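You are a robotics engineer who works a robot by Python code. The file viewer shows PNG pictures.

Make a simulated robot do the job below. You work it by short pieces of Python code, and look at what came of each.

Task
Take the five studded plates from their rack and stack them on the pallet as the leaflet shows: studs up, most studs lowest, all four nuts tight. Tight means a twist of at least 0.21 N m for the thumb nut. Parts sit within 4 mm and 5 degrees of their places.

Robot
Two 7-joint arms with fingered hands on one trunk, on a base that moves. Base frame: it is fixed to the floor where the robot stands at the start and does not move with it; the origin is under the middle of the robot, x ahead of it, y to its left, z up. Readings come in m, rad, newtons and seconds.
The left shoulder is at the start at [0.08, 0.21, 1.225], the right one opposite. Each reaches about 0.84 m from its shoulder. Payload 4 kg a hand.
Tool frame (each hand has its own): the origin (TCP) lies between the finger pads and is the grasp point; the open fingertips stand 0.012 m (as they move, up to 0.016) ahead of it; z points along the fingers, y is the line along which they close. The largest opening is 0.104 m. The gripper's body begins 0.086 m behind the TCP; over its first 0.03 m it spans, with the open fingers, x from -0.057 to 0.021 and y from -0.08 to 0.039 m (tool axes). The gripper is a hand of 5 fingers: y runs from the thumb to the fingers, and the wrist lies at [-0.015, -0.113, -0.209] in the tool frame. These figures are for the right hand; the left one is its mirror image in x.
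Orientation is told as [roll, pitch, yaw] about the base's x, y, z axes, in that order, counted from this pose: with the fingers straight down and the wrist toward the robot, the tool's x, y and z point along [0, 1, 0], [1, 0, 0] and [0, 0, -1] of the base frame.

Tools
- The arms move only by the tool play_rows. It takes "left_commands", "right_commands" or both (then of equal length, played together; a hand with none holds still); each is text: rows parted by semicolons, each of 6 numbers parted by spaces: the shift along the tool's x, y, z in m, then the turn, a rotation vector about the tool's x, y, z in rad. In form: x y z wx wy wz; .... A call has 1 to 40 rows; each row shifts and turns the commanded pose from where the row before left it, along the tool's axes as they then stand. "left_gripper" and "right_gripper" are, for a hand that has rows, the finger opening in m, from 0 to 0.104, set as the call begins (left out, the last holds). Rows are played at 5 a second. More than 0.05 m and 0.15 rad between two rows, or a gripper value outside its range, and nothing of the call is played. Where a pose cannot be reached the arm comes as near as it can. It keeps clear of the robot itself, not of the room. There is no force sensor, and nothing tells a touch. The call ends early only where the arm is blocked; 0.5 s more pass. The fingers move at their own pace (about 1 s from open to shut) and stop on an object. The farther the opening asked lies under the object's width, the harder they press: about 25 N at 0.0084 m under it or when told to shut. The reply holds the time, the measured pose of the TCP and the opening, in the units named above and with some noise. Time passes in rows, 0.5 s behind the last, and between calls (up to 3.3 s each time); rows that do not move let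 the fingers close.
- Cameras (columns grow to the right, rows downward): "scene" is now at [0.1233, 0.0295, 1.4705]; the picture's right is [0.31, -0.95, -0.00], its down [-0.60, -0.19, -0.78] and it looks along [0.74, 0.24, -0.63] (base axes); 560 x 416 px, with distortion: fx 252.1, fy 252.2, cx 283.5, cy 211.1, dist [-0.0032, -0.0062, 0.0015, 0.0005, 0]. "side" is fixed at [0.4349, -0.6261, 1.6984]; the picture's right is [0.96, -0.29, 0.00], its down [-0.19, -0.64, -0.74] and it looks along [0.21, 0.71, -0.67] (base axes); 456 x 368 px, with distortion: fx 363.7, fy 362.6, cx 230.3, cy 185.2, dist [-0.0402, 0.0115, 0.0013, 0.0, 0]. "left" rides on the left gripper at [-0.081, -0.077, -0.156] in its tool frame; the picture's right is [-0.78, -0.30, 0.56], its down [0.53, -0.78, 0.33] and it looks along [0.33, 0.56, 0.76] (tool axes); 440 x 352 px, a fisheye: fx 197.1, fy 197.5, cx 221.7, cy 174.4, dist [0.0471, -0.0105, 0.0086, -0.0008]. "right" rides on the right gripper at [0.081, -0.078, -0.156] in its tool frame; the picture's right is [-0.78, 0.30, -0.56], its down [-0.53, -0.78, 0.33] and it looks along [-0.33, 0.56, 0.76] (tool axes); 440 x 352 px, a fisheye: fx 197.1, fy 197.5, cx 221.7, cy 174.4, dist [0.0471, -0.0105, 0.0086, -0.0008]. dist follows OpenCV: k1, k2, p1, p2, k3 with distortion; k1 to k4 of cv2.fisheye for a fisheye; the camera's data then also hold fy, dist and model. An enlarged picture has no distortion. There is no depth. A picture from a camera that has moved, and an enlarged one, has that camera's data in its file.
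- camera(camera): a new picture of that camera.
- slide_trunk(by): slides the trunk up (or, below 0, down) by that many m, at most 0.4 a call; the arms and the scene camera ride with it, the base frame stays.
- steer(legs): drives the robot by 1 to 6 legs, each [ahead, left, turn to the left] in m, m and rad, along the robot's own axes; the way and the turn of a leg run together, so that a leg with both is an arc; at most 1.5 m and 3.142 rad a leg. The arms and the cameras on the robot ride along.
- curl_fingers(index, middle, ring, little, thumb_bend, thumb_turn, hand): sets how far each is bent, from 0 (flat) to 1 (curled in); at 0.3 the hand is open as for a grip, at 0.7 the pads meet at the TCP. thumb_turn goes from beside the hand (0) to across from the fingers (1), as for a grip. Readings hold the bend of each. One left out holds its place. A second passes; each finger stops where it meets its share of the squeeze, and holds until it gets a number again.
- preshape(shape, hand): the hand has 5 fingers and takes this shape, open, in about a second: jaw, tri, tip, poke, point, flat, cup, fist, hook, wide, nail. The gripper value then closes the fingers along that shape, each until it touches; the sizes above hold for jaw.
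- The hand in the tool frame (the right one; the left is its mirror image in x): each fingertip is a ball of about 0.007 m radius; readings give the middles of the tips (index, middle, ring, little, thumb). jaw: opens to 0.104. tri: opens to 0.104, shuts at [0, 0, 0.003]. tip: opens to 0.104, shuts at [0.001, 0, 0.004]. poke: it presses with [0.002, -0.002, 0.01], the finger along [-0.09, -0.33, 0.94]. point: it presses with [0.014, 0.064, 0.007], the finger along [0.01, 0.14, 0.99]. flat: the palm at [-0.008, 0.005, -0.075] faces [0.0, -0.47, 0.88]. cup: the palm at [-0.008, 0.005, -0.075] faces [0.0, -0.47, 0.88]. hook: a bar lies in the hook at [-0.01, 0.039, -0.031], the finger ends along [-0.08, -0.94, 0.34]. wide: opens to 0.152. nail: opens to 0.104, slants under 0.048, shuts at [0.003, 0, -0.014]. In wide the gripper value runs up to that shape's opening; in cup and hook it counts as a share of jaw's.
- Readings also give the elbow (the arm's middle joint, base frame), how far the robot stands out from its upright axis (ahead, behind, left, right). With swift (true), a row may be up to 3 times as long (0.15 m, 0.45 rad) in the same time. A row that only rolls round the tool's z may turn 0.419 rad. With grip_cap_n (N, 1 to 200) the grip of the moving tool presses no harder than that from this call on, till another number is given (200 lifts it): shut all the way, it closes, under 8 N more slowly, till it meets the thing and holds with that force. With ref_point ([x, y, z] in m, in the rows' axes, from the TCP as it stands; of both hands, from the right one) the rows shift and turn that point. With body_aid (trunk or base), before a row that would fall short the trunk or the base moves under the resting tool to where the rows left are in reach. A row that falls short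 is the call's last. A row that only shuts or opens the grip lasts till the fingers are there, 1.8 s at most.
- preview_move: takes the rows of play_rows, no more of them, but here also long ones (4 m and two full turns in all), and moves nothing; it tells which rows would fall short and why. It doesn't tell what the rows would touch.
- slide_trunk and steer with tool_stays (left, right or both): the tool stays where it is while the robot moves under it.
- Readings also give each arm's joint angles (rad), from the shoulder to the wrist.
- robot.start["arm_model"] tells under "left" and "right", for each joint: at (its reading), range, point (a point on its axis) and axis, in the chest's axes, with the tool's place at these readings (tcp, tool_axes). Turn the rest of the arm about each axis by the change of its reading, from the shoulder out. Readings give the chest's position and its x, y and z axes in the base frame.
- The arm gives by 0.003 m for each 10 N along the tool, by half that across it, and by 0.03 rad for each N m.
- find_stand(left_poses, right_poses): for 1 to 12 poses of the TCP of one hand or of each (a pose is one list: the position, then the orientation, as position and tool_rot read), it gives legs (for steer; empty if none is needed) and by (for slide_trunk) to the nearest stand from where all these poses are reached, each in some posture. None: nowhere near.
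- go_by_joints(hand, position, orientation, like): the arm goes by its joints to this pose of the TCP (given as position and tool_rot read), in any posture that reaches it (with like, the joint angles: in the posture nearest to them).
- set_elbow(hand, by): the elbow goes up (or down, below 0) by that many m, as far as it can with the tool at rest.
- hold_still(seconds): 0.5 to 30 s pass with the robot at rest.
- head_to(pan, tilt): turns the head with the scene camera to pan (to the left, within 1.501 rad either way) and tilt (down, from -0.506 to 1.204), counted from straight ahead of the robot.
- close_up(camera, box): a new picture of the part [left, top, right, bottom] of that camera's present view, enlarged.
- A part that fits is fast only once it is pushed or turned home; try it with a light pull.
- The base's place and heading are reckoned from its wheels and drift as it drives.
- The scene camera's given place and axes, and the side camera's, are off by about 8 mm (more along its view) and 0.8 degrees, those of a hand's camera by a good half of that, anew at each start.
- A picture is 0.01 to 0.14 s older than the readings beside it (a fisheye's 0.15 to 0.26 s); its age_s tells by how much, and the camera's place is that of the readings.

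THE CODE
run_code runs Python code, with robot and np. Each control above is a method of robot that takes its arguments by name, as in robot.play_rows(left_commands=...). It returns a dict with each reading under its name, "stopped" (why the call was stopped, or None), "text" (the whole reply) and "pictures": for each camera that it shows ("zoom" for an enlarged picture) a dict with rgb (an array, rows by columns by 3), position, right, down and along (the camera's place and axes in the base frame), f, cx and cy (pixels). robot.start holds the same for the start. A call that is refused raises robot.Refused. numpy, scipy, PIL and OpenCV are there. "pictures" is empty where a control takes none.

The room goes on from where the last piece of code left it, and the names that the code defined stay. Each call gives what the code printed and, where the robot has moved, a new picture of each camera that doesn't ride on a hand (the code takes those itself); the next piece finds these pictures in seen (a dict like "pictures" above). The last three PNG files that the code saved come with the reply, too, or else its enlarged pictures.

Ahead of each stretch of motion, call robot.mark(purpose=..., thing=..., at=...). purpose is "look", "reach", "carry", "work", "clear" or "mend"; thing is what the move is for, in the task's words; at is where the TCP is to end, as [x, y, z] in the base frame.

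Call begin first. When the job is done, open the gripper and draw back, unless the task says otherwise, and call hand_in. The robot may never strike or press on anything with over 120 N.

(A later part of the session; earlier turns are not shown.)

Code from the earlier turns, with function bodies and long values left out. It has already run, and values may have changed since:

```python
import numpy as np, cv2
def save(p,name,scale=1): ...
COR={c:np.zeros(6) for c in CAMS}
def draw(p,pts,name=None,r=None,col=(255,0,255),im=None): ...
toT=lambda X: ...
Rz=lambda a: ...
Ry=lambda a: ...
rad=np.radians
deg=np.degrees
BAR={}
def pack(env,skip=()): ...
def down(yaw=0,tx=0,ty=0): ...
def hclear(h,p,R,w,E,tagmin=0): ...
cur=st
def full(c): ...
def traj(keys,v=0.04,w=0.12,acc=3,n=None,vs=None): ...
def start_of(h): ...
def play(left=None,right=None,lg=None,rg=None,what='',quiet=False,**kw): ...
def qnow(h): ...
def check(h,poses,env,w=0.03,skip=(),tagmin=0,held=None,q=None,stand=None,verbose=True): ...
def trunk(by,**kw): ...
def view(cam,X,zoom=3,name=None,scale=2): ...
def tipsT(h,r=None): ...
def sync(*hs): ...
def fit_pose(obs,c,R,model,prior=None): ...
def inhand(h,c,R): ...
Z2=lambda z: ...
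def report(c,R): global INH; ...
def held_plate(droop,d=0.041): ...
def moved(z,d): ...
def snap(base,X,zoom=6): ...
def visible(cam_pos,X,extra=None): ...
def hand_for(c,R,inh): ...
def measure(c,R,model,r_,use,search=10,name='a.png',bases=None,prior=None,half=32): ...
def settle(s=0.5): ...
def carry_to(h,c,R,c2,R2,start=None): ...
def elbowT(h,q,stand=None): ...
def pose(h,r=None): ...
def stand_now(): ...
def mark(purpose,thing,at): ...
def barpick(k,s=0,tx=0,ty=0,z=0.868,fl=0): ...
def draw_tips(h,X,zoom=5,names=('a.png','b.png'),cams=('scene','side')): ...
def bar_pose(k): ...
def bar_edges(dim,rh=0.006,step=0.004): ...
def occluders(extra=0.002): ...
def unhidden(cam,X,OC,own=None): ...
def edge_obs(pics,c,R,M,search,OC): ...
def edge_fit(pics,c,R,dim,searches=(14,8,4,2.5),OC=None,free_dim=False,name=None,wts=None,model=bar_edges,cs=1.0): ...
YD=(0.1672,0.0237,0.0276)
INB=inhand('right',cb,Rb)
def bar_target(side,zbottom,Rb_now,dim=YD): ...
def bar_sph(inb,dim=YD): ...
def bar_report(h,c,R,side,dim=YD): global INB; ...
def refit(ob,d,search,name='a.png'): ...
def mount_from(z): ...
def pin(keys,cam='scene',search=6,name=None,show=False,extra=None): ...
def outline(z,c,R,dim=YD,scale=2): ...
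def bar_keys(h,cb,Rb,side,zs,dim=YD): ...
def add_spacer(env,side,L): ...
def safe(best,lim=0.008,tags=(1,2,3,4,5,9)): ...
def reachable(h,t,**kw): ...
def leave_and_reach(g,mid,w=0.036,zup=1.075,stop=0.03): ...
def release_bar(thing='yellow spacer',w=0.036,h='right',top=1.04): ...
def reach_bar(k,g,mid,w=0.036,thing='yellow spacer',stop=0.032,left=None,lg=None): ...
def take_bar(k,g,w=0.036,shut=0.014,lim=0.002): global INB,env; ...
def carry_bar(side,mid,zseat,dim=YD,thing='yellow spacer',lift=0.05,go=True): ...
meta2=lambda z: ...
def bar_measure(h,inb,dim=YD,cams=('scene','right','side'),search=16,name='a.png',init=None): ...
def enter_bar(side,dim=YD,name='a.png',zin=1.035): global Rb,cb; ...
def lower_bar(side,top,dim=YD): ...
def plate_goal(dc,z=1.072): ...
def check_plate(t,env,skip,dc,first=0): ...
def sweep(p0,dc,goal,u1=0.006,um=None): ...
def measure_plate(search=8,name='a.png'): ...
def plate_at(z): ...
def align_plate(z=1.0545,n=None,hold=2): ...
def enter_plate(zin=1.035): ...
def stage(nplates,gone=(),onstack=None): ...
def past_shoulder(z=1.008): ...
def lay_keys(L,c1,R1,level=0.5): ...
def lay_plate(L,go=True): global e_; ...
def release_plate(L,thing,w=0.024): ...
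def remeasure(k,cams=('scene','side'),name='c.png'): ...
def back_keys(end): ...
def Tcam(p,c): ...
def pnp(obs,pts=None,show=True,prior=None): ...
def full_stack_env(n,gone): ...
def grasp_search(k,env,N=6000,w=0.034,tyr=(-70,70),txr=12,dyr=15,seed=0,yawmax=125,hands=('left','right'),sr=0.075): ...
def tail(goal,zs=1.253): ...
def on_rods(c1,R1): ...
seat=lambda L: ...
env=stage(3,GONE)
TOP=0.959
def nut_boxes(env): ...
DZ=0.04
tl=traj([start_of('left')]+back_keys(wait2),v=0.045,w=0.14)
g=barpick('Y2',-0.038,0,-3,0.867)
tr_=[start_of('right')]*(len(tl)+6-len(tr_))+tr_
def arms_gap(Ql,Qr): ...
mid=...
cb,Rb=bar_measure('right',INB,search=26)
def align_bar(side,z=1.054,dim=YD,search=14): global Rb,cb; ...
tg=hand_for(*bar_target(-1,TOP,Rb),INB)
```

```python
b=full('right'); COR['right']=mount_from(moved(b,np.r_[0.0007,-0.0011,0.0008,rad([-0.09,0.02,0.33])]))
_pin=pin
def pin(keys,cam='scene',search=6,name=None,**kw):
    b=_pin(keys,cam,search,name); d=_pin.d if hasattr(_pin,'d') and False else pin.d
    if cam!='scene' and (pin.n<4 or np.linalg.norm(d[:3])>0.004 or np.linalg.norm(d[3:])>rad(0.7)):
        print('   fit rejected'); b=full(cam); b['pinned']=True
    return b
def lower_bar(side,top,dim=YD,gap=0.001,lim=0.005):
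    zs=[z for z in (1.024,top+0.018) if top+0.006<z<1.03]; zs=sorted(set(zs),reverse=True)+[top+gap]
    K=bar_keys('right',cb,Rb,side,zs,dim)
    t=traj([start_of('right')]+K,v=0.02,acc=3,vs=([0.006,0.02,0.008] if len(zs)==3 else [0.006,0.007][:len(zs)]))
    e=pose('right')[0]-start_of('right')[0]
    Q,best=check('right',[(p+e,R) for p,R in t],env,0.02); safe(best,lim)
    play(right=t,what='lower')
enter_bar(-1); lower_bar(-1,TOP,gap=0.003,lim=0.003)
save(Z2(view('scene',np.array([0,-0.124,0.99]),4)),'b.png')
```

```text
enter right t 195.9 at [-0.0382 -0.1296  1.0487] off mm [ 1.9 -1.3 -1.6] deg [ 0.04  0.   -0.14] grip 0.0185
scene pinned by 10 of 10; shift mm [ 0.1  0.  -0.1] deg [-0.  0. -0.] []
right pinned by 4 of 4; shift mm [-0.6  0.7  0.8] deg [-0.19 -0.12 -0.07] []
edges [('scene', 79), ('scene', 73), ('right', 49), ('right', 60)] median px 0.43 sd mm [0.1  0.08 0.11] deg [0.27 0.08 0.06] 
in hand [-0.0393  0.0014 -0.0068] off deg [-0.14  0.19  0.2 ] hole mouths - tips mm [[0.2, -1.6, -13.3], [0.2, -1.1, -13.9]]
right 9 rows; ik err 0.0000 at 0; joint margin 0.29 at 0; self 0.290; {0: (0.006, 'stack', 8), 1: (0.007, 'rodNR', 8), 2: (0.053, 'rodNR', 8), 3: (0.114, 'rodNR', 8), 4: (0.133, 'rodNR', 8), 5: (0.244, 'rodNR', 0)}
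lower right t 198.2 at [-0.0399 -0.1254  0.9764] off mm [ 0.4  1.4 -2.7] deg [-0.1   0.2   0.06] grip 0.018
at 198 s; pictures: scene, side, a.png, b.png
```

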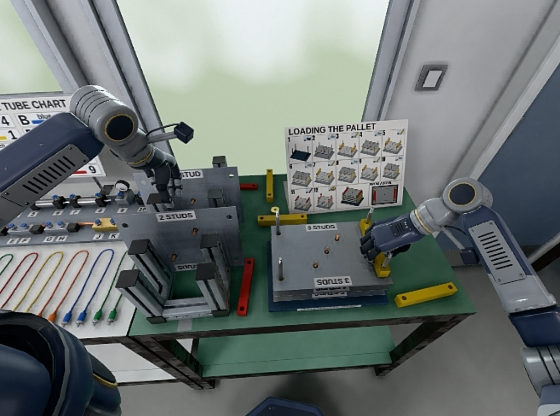

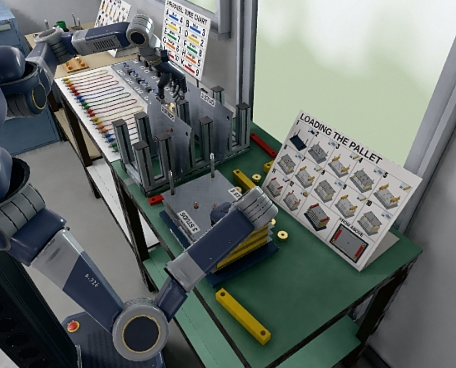

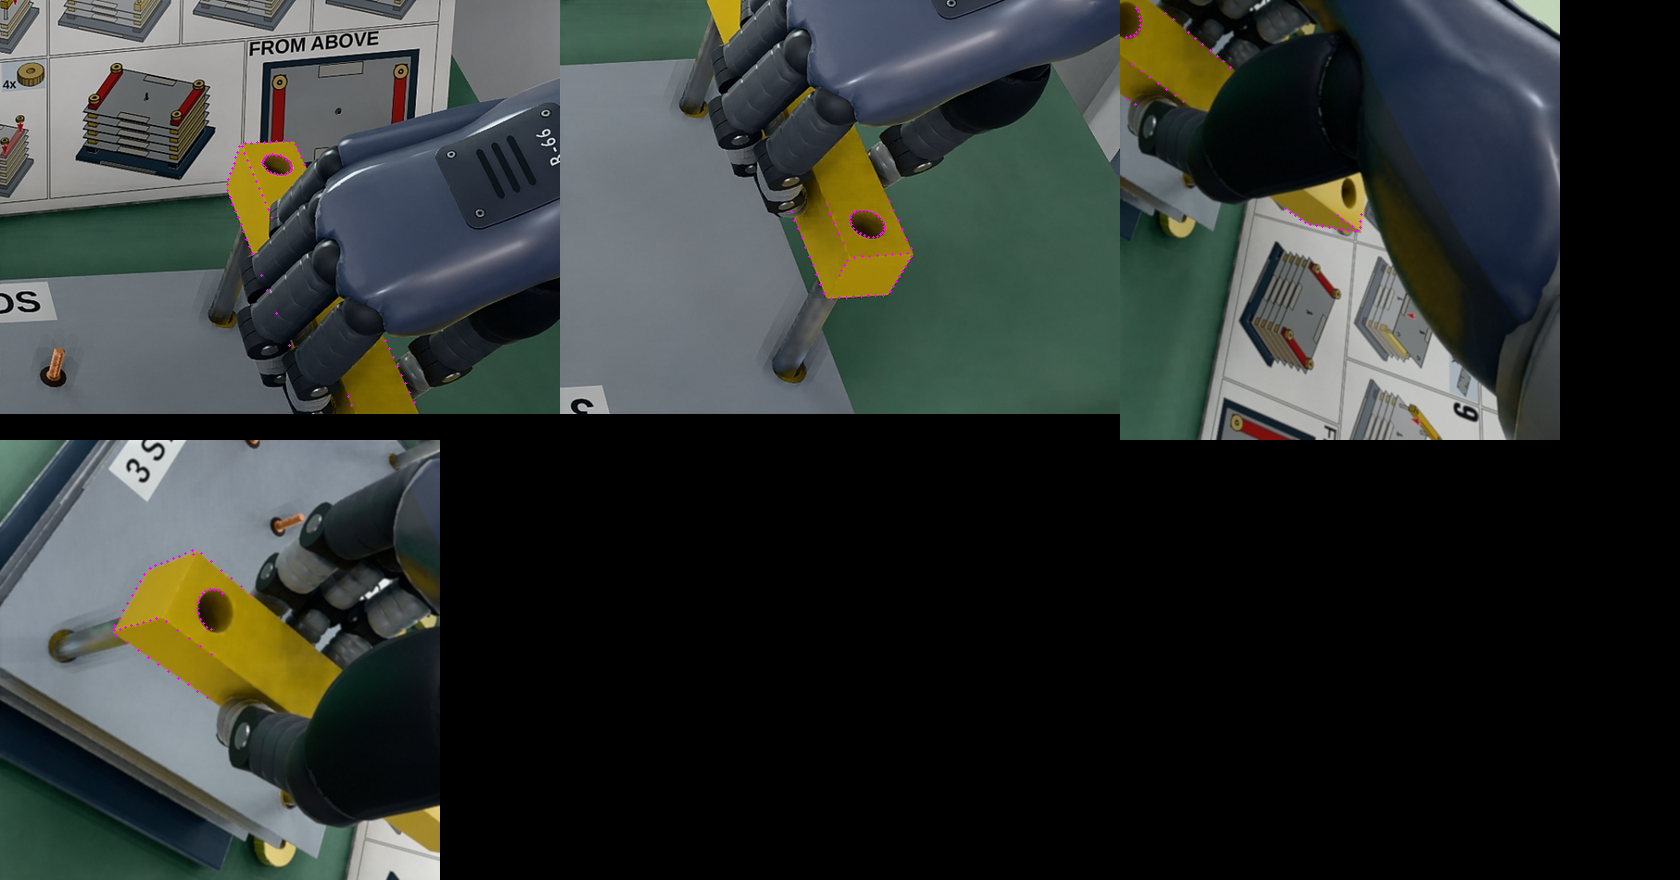

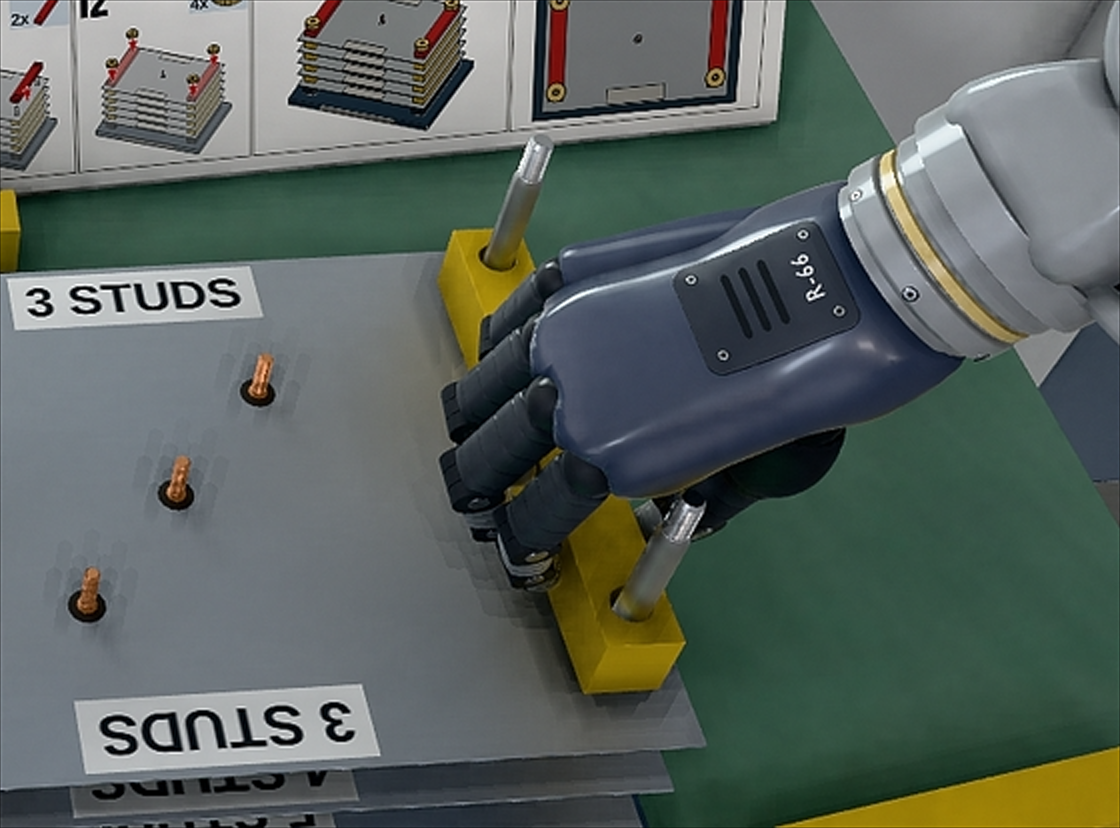

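```python
sync('right'); release_bar(top=1.06); add_spacer(env,-1,2); sync('right')
g=barpick('Y1',0.018,0,8,0.870)
reach_bar('Y1',g,[(np.array([0.04,-0.075,1.1]),down(rad(62))),(np.array([0.17,0.05,1.07]),down(rad(10),0,rad(6)))],w=0.034)
sync('right'); check('right',traj([start_of('right'),g],v=0.014,acc=1.5),env,0.034); print(toT(cur['right_elbow']).round(3),cur['right_joint angles'])
draw(Z2(full('right')),tipsT('right'),'a.png'); draw(Z2(view('side',g[0],5)),tipsT('right'),'b.png',0.007)
```

```text
right 7 rows; ik err 0.0000 at 5; joint margin 0.35 at 5; self 0.272; {0: (0.005, 'stack', 0), 1: (0.007, 'rodNR', 0), 2: (0.05, 'rodNR', 0), 3: (0.112, 'rodNR', 1), 4: (0.126, 'rodNR', 0), 5: (0.242, 'stack', 0)}
release right t 200.8 at [-0.0407 -0.1244  1.0617] off mm [-0.8  1.   1.7] deg [-0.    0.06  0.11] grip 0.0348
right 18 rows; ik err 0.0000 at 0; joint margin 0.29 at 0; self 0.219; {0: (0.014, 'Y1', 17), 1: (0.031, 'leaflet', 17), 2: (0.048, 'rodFL', 17), 3: (0.034, 'rodFL', 17), 4: (0.04, 'rodFL', 17), 5: (0.09, 'rodNR', 17)}
to Y1 right t 205.5 at [0.2012 0.0831 0.9042] off mm [ 2.2 -4.   2.2] deg [ 0.25  0.06 -0.08] grip 0.0333
right 4 rows; ik err 0.0000 at 3; joint margin 0.31 at 3; self 0.202; {0: (0.005, 'Y1', 3), 1: (0.015, 'leaflet', 3), 2: (0.028, 'stack', 3), 3: (0.022, 'rodFL', 3), 4: (0.022, 'rodFL', 3), 5: (0.085, 'rodNR', 1)}
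[-0.176 -0.098  1.145] [-0.216, 1.159, -1.098, 0.494, 0.759, -0.777, 0.583]
at 206 s; pictures: scene, side, a.png, b.png
```

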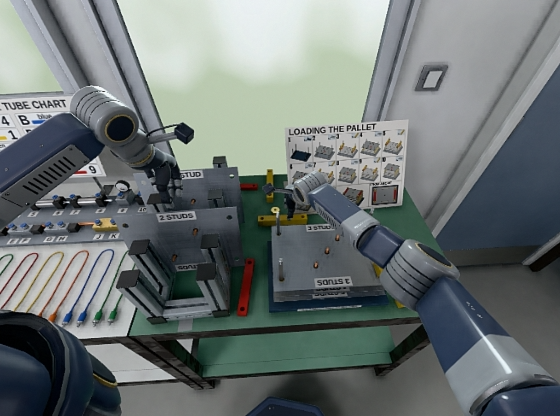

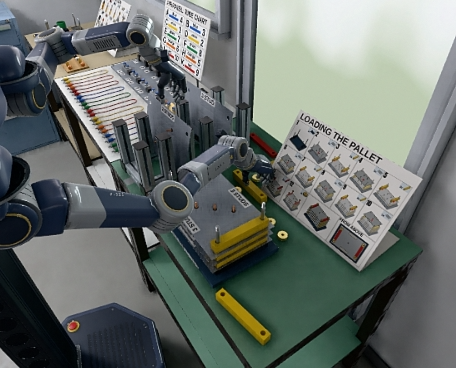

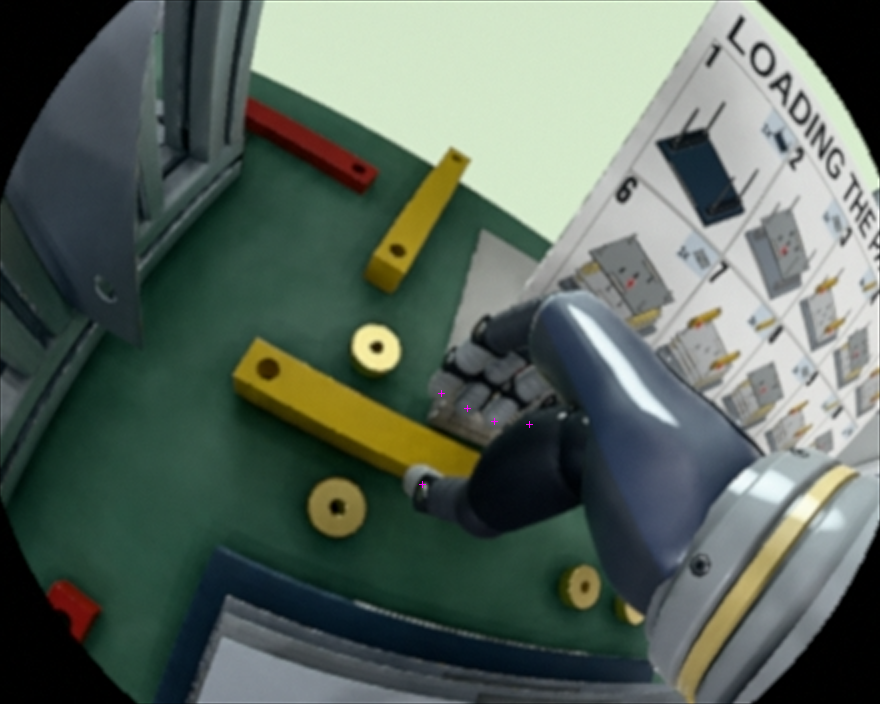

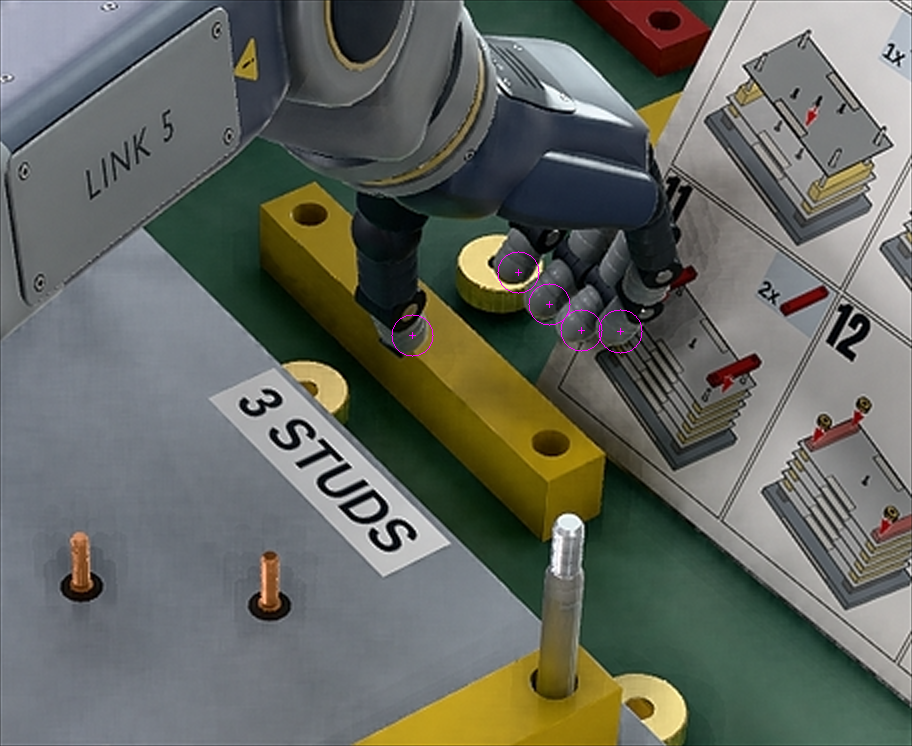

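```python
for s,ty in ((0.018,8),(0.018,5),(0.015,6),(0.014,8),(0.022,4),(0.014,5)):
    g_=barpick('Y1',s,0,ty,0.870); inb=(g_[1].T@(bar_pose('Y1')[0]-g_[0])+[0,0,0.003],g_[1].T@bar_pose('Y1')[1]); row=[]
    for droop in (0,4):
        dR=Rz(rad(5))@Ry(rad(-droop)); ib=(dR@inb[0],dR@inb[1]); tg=hand_for(*bar_target(1,TOP+0.002,down(np.pi/2)@ib[1]),ib)
        E=pack(env,('stack',)); a=hclear('right',*tg,0.02,E,0); b=hclear('right',*tg,0.02,E,1); row.append('%.3f %s / %.3f %s tilt %.0f'%(a[0],a[1],b[0],b[1],deg(np.arcsin(-tg[1][0,2]))))
    E=pack(env,('table','Y1')); a=hclear('right',*g_,0.034,E,0); b=hclear('right',*g_,0.034,E,1)
    print(s,ty,'pick %.3f %s / %.3f %s'%(a[0],a[1],b[0],b[1]),row)
```

```text
0.018 8 pick 0.006 leaflet / 0.015 leaflet ['0.008 rodFL / 0.008 rodFL tilt 8', '0.004 rodFL / 0.004 rodFL tilt 12']
0.018 5 pick 0.006 leaflet / 0.015 leaflet ['0.011 rodFL / 0.011 rodFL tilt 5', '0.007 rodFL / 0.007 rodFL tilt 9']
0.015 6 pick 0.005 N1_2 / 0.015 leaflet ['0.010 rodFL / 0.010 rodFL tilt 6', '0.006 rodFL / 0.006 rodFL tilt 10']
0.014 8 pick 0.005 N1_2 / 0.015 leaflet ['0.008 rodFL / 0.008 rodFL tilt 8', '0.004 rodFL / 0.004 rodFL tilt 12']
0.022 4 pick 0.006 leaflet / 0.016 leaflet ['0.011 rodFL / 0.011 rodFL tilt 4', '0.008 rodFL / 0.008 rodFL tilt 8']
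0.014 5 pick 0.005 N1_2 / 0.015 rodFL ['0.011 rodFL / 0.011 rodFL tilt 5', '0.007 rodFL / 0.007 rodFL tilt 9']
at 206 s; pictures: none, as the robot has not moved
```

```python
import inspect
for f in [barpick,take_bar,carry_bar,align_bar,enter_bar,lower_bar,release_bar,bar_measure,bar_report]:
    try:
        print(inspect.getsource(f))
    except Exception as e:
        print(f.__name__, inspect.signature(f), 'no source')
print(pose('right')); print(pose('left')); print(stand_now())
print(BAR)
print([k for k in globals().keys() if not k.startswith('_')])
```

```text
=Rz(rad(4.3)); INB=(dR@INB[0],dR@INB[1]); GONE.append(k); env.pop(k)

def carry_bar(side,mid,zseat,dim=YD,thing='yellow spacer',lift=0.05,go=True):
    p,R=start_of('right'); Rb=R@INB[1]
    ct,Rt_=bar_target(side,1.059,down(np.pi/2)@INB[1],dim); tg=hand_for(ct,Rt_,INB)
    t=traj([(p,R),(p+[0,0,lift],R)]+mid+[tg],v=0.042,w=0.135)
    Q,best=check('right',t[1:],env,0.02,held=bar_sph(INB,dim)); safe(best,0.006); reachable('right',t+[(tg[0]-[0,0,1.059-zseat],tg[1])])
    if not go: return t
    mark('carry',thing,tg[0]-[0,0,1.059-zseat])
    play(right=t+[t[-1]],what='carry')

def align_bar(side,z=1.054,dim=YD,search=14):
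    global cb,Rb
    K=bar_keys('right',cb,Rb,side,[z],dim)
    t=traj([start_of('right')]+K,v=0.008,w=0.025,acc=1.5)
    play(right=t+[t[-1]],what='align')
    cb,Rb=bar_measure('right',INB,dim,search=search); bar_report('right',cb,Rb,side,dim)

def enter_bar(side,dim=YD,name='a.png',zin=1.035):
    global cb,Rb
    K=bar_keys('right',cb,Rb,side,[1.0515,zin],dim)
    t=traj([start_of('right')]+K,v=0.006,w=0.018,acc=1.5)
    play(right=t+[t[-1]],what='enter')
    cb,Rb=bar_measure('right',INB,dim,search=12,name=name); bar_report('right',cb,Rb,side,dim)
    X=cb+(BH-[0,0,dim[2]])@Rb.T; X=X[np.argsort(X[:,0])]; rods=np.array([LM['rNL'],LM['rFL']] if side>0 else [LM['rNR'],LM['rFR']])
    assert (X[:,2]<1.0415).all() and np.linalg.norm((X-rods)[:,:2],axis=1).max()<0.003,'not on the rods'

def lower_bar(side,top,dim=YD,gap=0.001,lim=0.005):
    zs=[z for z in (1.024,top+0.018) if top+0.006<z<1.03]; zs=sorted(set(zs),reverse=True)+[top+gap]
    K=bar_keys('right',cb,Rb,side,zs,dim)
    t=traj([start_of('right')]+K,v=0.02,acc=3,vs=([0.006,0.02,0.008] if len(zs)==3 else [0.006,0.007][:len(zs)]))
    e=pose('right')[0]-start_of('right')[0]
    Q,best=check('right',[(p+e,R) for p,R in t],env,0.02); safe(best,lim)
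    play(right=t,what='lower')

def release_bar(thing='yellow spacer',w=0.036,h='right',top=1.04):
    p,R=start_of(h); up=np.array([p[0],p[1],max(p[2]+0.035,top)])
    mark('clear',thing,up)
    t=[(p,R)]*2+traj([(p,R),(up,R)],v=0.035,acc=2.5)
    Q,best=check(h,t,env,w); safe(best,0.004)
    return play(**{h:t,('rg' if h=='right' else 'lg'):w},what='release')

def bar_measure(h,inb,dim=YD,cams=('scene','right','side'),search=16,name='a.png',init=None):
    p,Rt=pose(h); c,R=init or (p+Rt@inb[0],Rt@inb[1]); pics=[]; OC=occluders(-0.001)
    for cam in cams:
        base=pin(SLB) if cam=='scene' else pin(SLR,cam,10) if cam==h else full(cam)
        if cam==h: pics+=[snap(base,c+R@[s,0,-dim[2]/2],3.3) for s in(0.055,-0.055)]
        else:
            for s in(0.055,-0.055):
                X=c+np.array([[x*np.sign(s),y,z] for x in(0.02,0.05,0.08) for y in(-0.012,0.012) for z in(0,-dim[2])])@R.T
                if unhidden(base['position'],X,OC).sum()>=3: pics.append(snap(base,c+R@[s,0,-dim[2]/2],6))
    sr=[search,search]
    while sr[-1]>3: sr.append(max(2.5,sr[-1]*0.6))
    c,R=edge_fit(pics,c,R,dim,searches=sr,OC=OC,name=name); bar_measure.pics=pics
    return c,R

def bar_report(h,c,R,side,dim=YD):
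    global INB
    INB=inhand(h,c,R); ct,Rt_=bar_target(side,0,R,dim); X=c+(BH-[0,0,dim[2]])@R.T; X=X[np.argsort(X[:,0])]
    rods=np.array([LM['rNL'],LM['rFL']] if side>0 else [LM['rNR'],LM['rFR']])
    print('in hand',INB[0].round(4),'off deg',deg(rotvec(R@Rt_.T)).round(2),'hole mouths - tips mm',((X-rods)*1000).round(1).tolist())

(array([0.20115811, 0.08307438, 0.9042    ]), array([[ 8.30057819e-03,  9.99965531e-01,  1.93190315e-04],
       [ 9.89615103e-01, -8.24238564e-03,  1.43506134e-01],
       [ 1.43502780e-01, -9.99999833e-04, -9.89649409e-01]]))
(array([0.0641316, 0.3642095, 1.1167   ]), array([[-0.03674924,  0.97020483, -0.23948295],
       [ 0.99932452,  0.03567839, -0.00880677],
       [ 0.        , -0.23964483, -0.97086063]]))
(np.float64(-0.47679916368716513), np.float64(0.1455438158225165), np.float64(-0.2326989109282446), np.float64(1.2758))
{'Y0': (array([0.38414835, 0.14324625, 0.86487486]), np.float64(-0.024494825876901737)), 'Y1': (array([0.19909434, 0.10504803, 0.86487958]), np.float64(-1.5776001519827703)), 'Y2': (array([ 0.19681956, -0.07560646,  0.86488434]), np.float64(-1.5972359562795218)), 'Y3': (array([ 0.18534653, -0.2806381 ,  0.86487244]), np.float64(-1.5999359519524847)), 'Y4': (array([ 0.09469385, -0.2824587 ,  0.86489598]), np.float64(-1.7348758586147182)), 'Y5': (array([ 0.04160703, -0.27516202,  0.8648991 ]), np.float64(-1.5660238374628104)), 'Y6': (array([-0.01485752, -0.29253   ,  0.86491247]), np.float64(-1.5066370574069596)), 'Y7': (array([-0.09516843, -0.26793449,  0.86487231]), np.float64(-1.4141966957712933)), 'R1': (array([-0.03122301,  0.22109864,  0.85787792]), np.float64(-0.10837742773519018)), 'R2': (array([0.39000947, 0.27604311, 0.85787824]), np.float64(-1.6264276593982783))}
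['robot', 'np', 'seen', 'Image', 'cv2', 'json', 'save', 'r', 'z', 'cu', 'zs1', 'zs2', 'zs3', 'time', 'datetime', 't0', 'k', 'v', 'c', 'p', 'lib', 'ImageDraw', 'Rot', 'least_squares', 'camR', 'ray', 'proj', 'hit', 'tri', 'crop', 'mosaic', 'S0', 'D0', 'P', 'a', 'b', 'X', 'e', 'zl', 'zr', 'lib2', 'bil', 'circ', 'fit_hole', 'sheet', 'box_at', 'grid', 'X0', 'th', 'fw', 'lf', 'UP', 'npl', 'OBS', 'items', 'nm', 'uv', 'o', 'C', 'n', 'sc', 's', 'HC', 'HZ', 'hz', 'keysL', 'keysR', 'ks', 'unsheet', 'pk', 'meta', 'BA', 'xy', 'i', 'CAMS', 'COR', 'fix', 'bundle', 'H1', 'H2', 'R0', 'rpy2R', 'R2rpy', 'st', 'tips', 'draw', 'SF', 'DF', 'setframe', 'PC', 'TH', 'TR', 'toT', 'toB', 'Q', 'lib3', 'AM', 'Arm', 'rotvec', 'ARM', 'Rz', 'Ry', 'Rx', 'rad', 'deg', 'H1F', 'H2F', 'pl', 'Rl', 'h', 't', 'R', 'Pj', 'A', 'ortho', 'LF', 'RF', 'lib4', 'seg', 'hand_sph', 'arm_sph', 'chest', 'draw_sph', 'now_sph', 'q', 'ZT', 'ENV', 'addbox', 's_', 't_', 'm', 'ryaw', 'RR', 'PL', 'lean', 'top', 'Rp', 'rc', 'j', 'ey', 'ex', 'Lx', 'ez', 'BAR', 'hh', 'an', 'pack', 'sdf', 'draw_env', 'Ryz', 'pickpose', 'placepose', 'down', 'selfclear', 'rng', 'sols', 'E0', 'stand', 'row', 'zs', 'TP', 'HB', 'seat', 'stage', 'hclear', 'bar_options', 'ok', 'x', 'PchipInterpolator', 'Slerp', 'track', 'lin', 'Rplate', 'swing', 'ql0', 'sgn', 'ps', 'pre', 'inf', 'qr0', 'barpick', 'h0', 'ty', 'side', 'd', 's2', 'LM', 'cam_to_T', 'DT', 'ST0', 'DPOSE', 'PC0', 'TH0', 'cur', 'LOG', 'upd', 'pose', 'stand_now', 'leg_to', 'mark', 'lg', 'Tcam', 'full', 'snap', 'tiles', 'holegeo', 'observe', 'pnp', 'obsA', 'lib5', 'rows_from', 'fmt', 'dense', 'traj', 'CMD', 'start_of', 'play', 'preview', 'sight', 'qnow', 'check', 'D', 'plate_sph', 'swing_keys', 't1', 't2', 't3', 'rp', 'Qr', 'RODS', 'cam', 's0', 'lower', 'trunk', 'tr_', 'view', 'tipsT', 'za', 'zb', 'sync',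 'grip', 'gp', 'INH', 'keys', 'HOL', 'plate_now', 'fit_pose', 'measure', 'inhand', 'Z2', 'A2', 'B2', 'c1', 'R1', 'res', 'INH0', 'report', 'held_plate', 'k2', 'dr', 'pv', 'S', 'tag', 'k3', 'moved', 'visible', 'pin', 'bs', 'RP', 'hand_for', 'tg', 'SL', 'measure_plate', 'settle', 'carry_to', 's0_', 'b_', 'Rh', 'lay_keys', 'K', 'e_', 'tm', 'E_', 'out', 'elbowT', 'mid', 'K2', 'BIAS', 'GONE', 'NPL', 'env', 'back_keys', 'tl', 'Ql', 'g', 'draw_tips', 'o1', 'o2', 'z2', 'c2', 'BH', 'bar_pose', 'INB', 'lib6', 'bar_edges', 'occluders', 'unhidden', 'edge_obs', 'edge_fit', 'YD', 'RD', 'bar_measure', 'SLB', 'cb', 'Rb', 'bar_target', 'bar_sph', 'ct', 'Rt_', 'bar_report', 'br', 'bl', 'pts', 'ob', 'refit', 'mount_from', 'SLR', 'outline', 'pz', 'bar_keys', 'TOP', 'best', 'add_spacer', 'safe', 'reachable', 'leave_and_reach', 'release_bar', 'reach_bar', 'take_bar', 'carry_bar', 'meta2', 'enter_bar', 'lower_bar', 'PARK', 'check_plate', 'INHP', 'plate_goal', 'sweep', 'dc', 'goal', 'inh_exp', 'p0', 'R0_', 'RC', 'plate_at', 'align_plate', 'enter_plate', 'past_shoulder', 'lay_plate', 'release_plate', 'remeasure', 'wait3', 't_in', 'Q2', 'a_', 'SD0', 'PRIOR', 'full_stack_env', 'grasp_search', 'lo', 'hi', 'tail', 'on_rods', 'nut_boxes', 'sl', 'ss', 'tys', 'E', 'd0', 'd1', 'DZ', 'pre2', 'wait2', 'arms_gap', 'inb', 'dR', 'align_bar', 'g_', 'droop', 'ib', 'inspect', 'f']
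at 206 s; pictures: none, as the robot has not moved
```

```python
g=barpick('Y1',0.018,0,5,0.870); print(g[0], pose('right')[0])
sync('right'); t=traj([start_of('right'),g],v=0.014,acc=1.5)
Qd,best=check('right',t,env,0.034)
inb=(g[1].T@(bar_pose('Y1')[0]-g[0]), g[1].T@bar_pose('Y1')[1]); dR=Rz(rad(4.3)); inb=(dR@inb[0],dR@inb[1]); print(inb[0])
e2={k:v for k,v in env.items() if k!='Y1'}
ct,Rt_=bar_target(1,1.064,down(np.pi/2)@inb[1]); tg=hand_for(ct,Rt_,inb); print(tg)
for mid in ([((0.195,0.07,1.02),down(rad(0),0,rad(5))),((0.13,0.06,1.105),down(rad(35),0,rad(5)))],
            [((0.19,0.05,1.03),down(rad(5),0,rad(5))),((0.12,0.05,1.11),down(rad(45),0,rad(5)))],):
    mid=[(np.array(a),b) for a,b in mid]
    t=traj([g,(g[0]+[0,0,0.05],g[1])]+mid+[tg],v=0.042,w=0.135)
    Q,best=check('right',t[1:],e2,0.02,held=bar_sph(inb,YD),q=Qd[-1])
    print(arms_gap([qnow('left')],Q))
print(cur['right_joint angles'], Q[-1].round(2))
```

```text
[0.19897187 0.08704845 0.87      ] [0.20115811 0.08307438 0.9042    ]
right 4 rows; ik err 0.0000 at 3; joint margin 0.29 at 3; self 0.199; {0: (0.005, 'Y1', 2), 1: (0.015, 'leaflet', 3), 2: (0.029, 'stack', 3), 3: (0.023, 'rodFL', 3), 4: (0.013, 'rodFL', 3), 5: (0.085, 'rodNR', 0)}
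[ 0.01864229  0.00140172 -0.00715702]
(array([0.01738866, 0.12436804, 1.08284085]), array([[-9.93383691e-01, -7.47844893e-02, -8.71557424e-02],
       [-7.50694594e-02,  9.97178307e-01, -7.96050641e-06],
       [ 8.69104110e-02,  6.53482663e-03, -9.96194698e-01]]))
right 19 rows; ik err 0.0000 at 0; joint margin 0.39 at 0; self 0.208; {0: (0.025, 'leaflet', 0), 1: (0.03, 'leaflet', 0), 2: (0.039, 'rodFL', 0), 3: (0.032, 'rodFL', 0), 4: (0.028, 'rodFL', 0), 5: (0.087, 'rodNR', 0), 9: (0.016, 'rodNL', 18)}
[0.18 0.18 0.18 0.16 0.14 0.14 0.14 0.15 0.16 0.18 0.19 0.2  0.19 0.18
 0.17 0.16 0.16 0.15 0.15]
right 18 rows; ik err 0.0000 at 0; joint margin 0.40 at 0; self 0.209; {0: (0.025, 'leaflet', 0), 1: (0.031, 'leaflet', 0), 2: (0.039, 'rodFL', 0), 3: (0.033, 'rodFL', 0), 4: (0.029, 'rodFL', 0), 5: (0.087, 'rodNR', 0), 9: (0.016, 'rodNL', 17)}
[0.18 0.18 0.18 0.17 0.16 0.16 0.16 0.17 0.18 0.2  0.21 0.21 0.19 0.18
 0.16 0.16 0.15 0.15]
[-0.216, 1.159, -1.098, 0.494, 0.759, -0.777, 0.583] [-0.02  1.32 -0.98  0.94  1.61 -1.59 -0.95]
at 206 s; pictures: none, as the robot has not moved
```

```python
mark('reach','yellow spacer',g[0])
take_bar('Y1',g,0.034)
mid=[(np.array((0.19,0.05,1.03)),down(rad(5),0,rad(5))),(np.array((0.12,0.05,1.11)),down(rad(45),0,rad(5)))]
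p,R=start_of('right')
ct,Rt_=bar_target(1,1.064,down(np.pi/2)@INB[1]); tg=hand_for(ct,Rt_,INB)
t=traj([(p,R),(p+[0,0,0.05],R)]+mid+[tg],v=0.042,w=0.135)
Q,best=check('right',t[1:],env,0.02,held=bar_sph(INB,YD)); safe(best,0.006); reachable('right',t+[(tg[0]-[0,0,1.064-TOP],tg[1])])
mark('carry','yellow spacer',tg[0]-[0,0,1.064-TOP])
play(right=t+[t[-1]],what='carry')
cb,Rb=bar_measure('right',INB,YD,search=20); bar_report('right',cb,Rb,1)
```

```text
right 4 rows; ik err 0.0000 at 3; joint margin 0.29 at 3; self 0.199; {0: (0.005, 'Y1', 2), 1: (0.015, 'leaflet', 3), 2: (0.029, 'stack', 3), 3: (0.023, 'rodFL', 3), 4: (0.013, 'rodFL', 3), 5: (0.085, 'rodNR', 0)}
down Y1 right t 206.7 at [0.199  0.0868 0.8715] off mm [ 0.1 -0.3  1.5] deg [-0.02 -0.46 -0.03] grip 0.033
grip right t 208.0 at [0.1994 0.0869 0.8713] off mm [ 0.4 -0.2  1.3] deg [ 0.1  -0.34  0.03] grip 0.0182
[0.63, 0.64, 0.65, 0.67, 0.62, 1.0] [[0.0049, 0.0159, 0.0041], [-0.0108, 0.016, 0.0027], [-0.0277, 0.0142, 0.0002], [-0.0412, 0.0142, -0.0124], [0.0013, -0.0171, 0.0038]]
right 18 rows; ik err 0.0000 at 0; joint margin 0.40 at 0; self 0.209; {0: (0.025, 'leaflet', 0), 1: (0.031, 'leaflet', 0), 2: (0.039, 'rodFL', 0), 3: (0.033, 'rodFL', 0), 4: (0.029, 'rodFL', 0), 5: (0.087, 'rodNR', 0), 9: (0.016, 'rodNL', 17)}
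carry right t 212.2 at [0.0154 0.1268 1.0844] off mm [-2.1  2.   0.3] deg [-0.08 -0.14 -0.03] grip 0.0184
scene pinned by 6 of 6; shift mm [-0.1  0.  -0. ] deg [-0.   -0.    0.01] []
right pinned by 3 of 5; shift mm [-1.4  2.  -2.5] deg [-0.1  -0.4  -0.43] ['R1a', 'R1b']
   fit rejected
edges [('scene', 28), ('scene', 40), ('right', 38), ('right', 75), ('side', 81)] median px 0.34 sd mm [0.1  0.09 0.15] deg [0.24 0.09 0.09] 
in hand [ 0.0171  0.0005 -0.0051] off deg [-0.41 -0.99 -0.22] hole mouths - tips mm [[-0.0, 1.7, 15.6], [-0.0, 1.1, 17.8]]
at 212 s; pictures: scene, side, a.png
```

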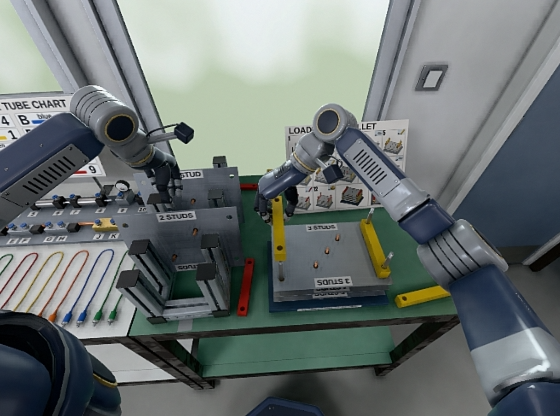

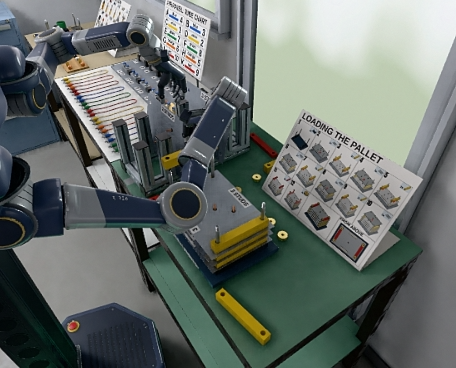

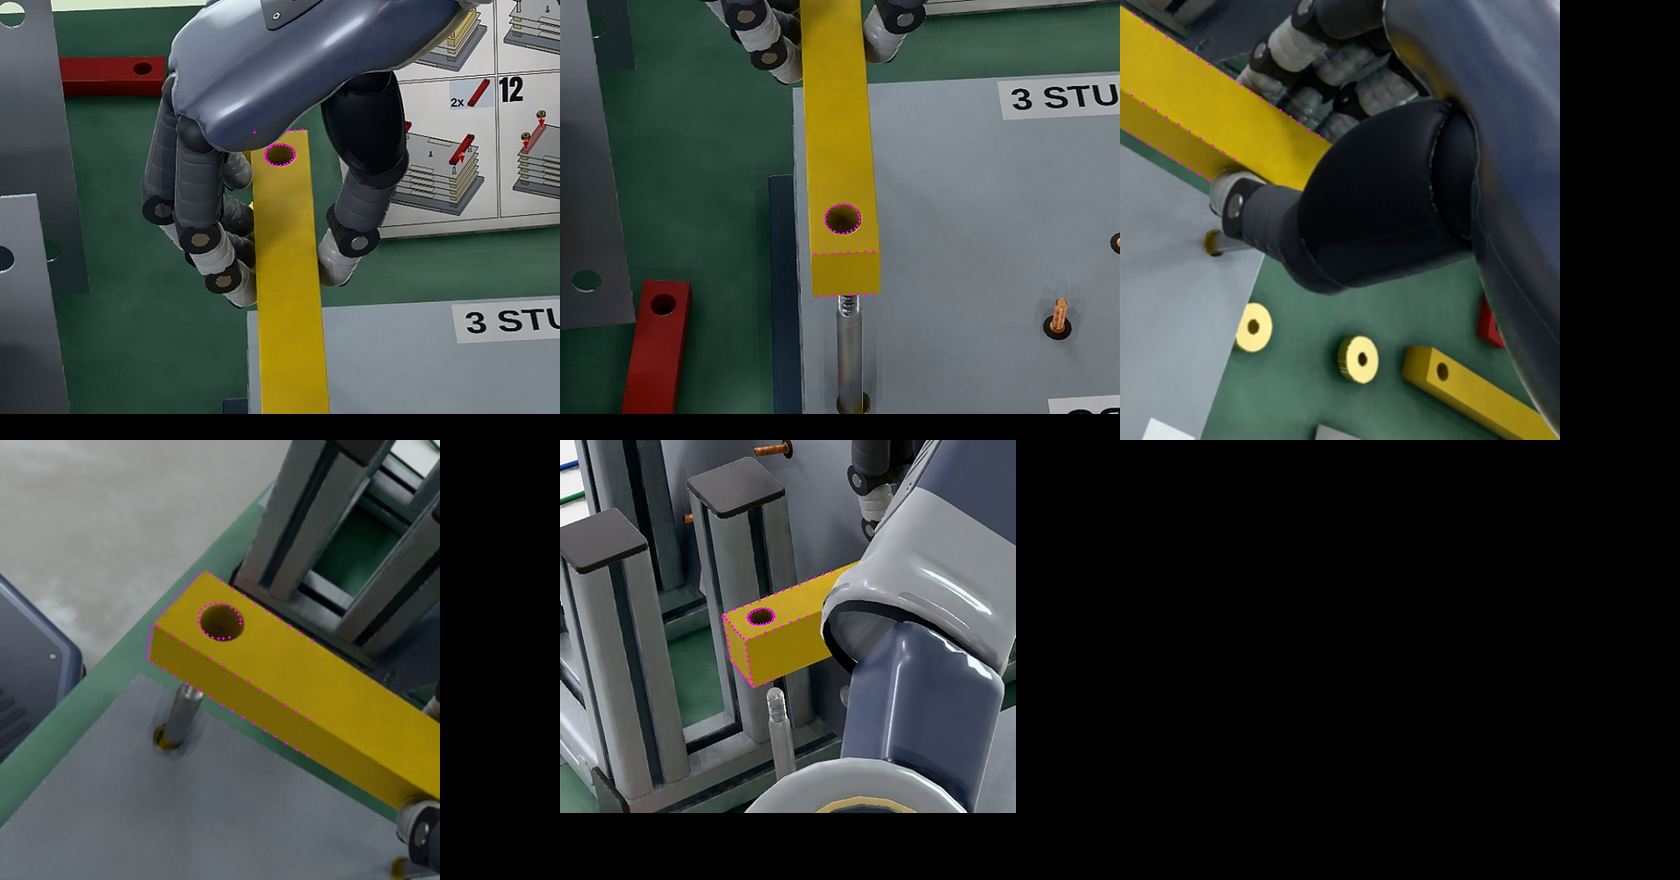

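```python
enter_bar(1)
```

```text
enter right t 214.0 at [0.0167 0.1228 1.0551] off mm [-1.2 -0.5 -0.3] deg [-0.09 -0.3   0.05] grip 0.0188
scene pinned by 6 of 6; shift mm [-0.1  0.1 -0. ] deg [ 0.   -0.    0.01] []
right pinned by 3 of 4; shift mm [-1.6  1.2 -1.1] deg [ 0.01 -0.07 -0.34] ['R1b']
   fit rejected
edges [('scene', 58), ('scene', 54), ('right', 39), ('right', 54), ('side', 74)] median px 0.38 sd mm [0.1  0.07 0.15] deg [0.26 0.12 0.07] 
in hand [ 0.0169  0.0018 -0.0057] off deg [ 1.26 -1.01  0.74] hole mouths - tips mm [[1.5, -1.5, -12.9], [1.5, 0.3, -10.7]]
at 214 s; pictures: scene, side, a.png
```

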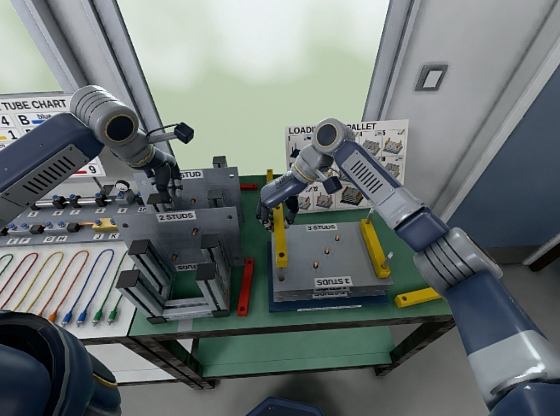

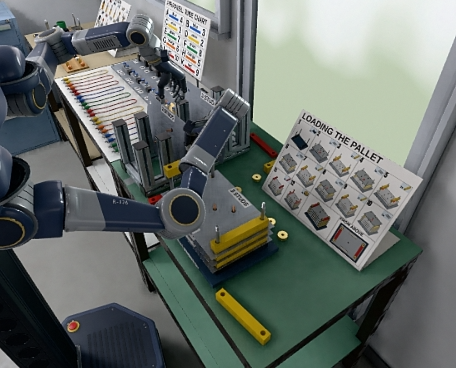

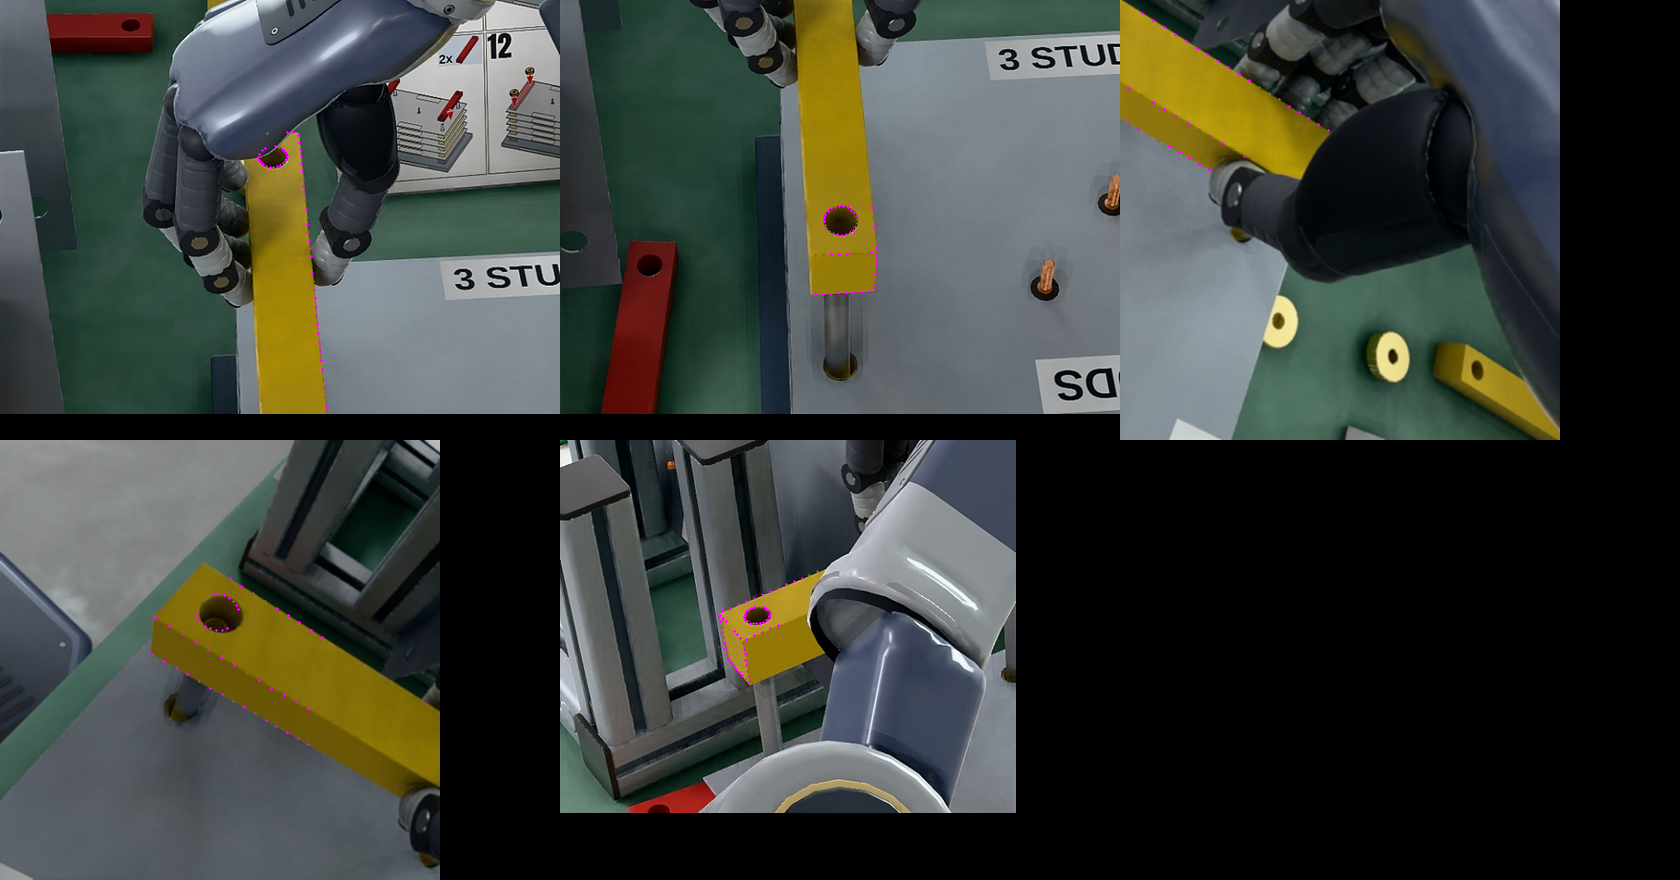

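```python
lower_bar(1,TOP,gap=0.0015,lim=0.004)
cb,Rb=bar_measure('right',INB,YD,search=12); bar_report('right',cb,Rb,1); print(cb, cb[2]-YD[2]-TOP)
```

```text
right 9 rows; ik err 0.0000 at 0; joint margin 0.43 at 0; self 0.240; {0: (0.009, 'stack', 8), 1: (0.006, 'rodFL', 8), 2: (0.047, 'rodFL', 8), 3: (0.121, 'rodNL', 8), 4: (0.071, 'rodNR', 8), 5: (0.092, 'rodNR', 8)}
lower right t 216.0 at [0.0149 0.1247 0.9802] off mm [-1.9  0.5 -0.6] deg [ 0.   -0.47  0.12] grip 0.0188
scene pinned by 7 of 7; shift mm [ 0.1 -0.  -0.1] deg [ 0.   -0.    0.01] []
right pinned by 2 of 2; shift mm [-0.1 -0.5 -0.3] deg [-0.08  0.04 -0.13] []
   fit rejected
edges [('scene', 8), ('scene', 30), ('right', 39), ('right', 68)] median px 0.40 sd mm [0.1  0.21 0.45] deg [0.23 0.37 0.18] 
in hand [ 0.0164  0.0034 -0.0062] off deg [-0.59 -0.45 -0.09] hole mouths - tips mm [[-0.0, 2.5, -86.4], [-0.0, 2.2, -85.6]]
[-8.55359013e-04  1.27013868e-01  9.88300538e-01] 0.0017005380745176435
at 216 s; pictures: scene, side, a.png
```

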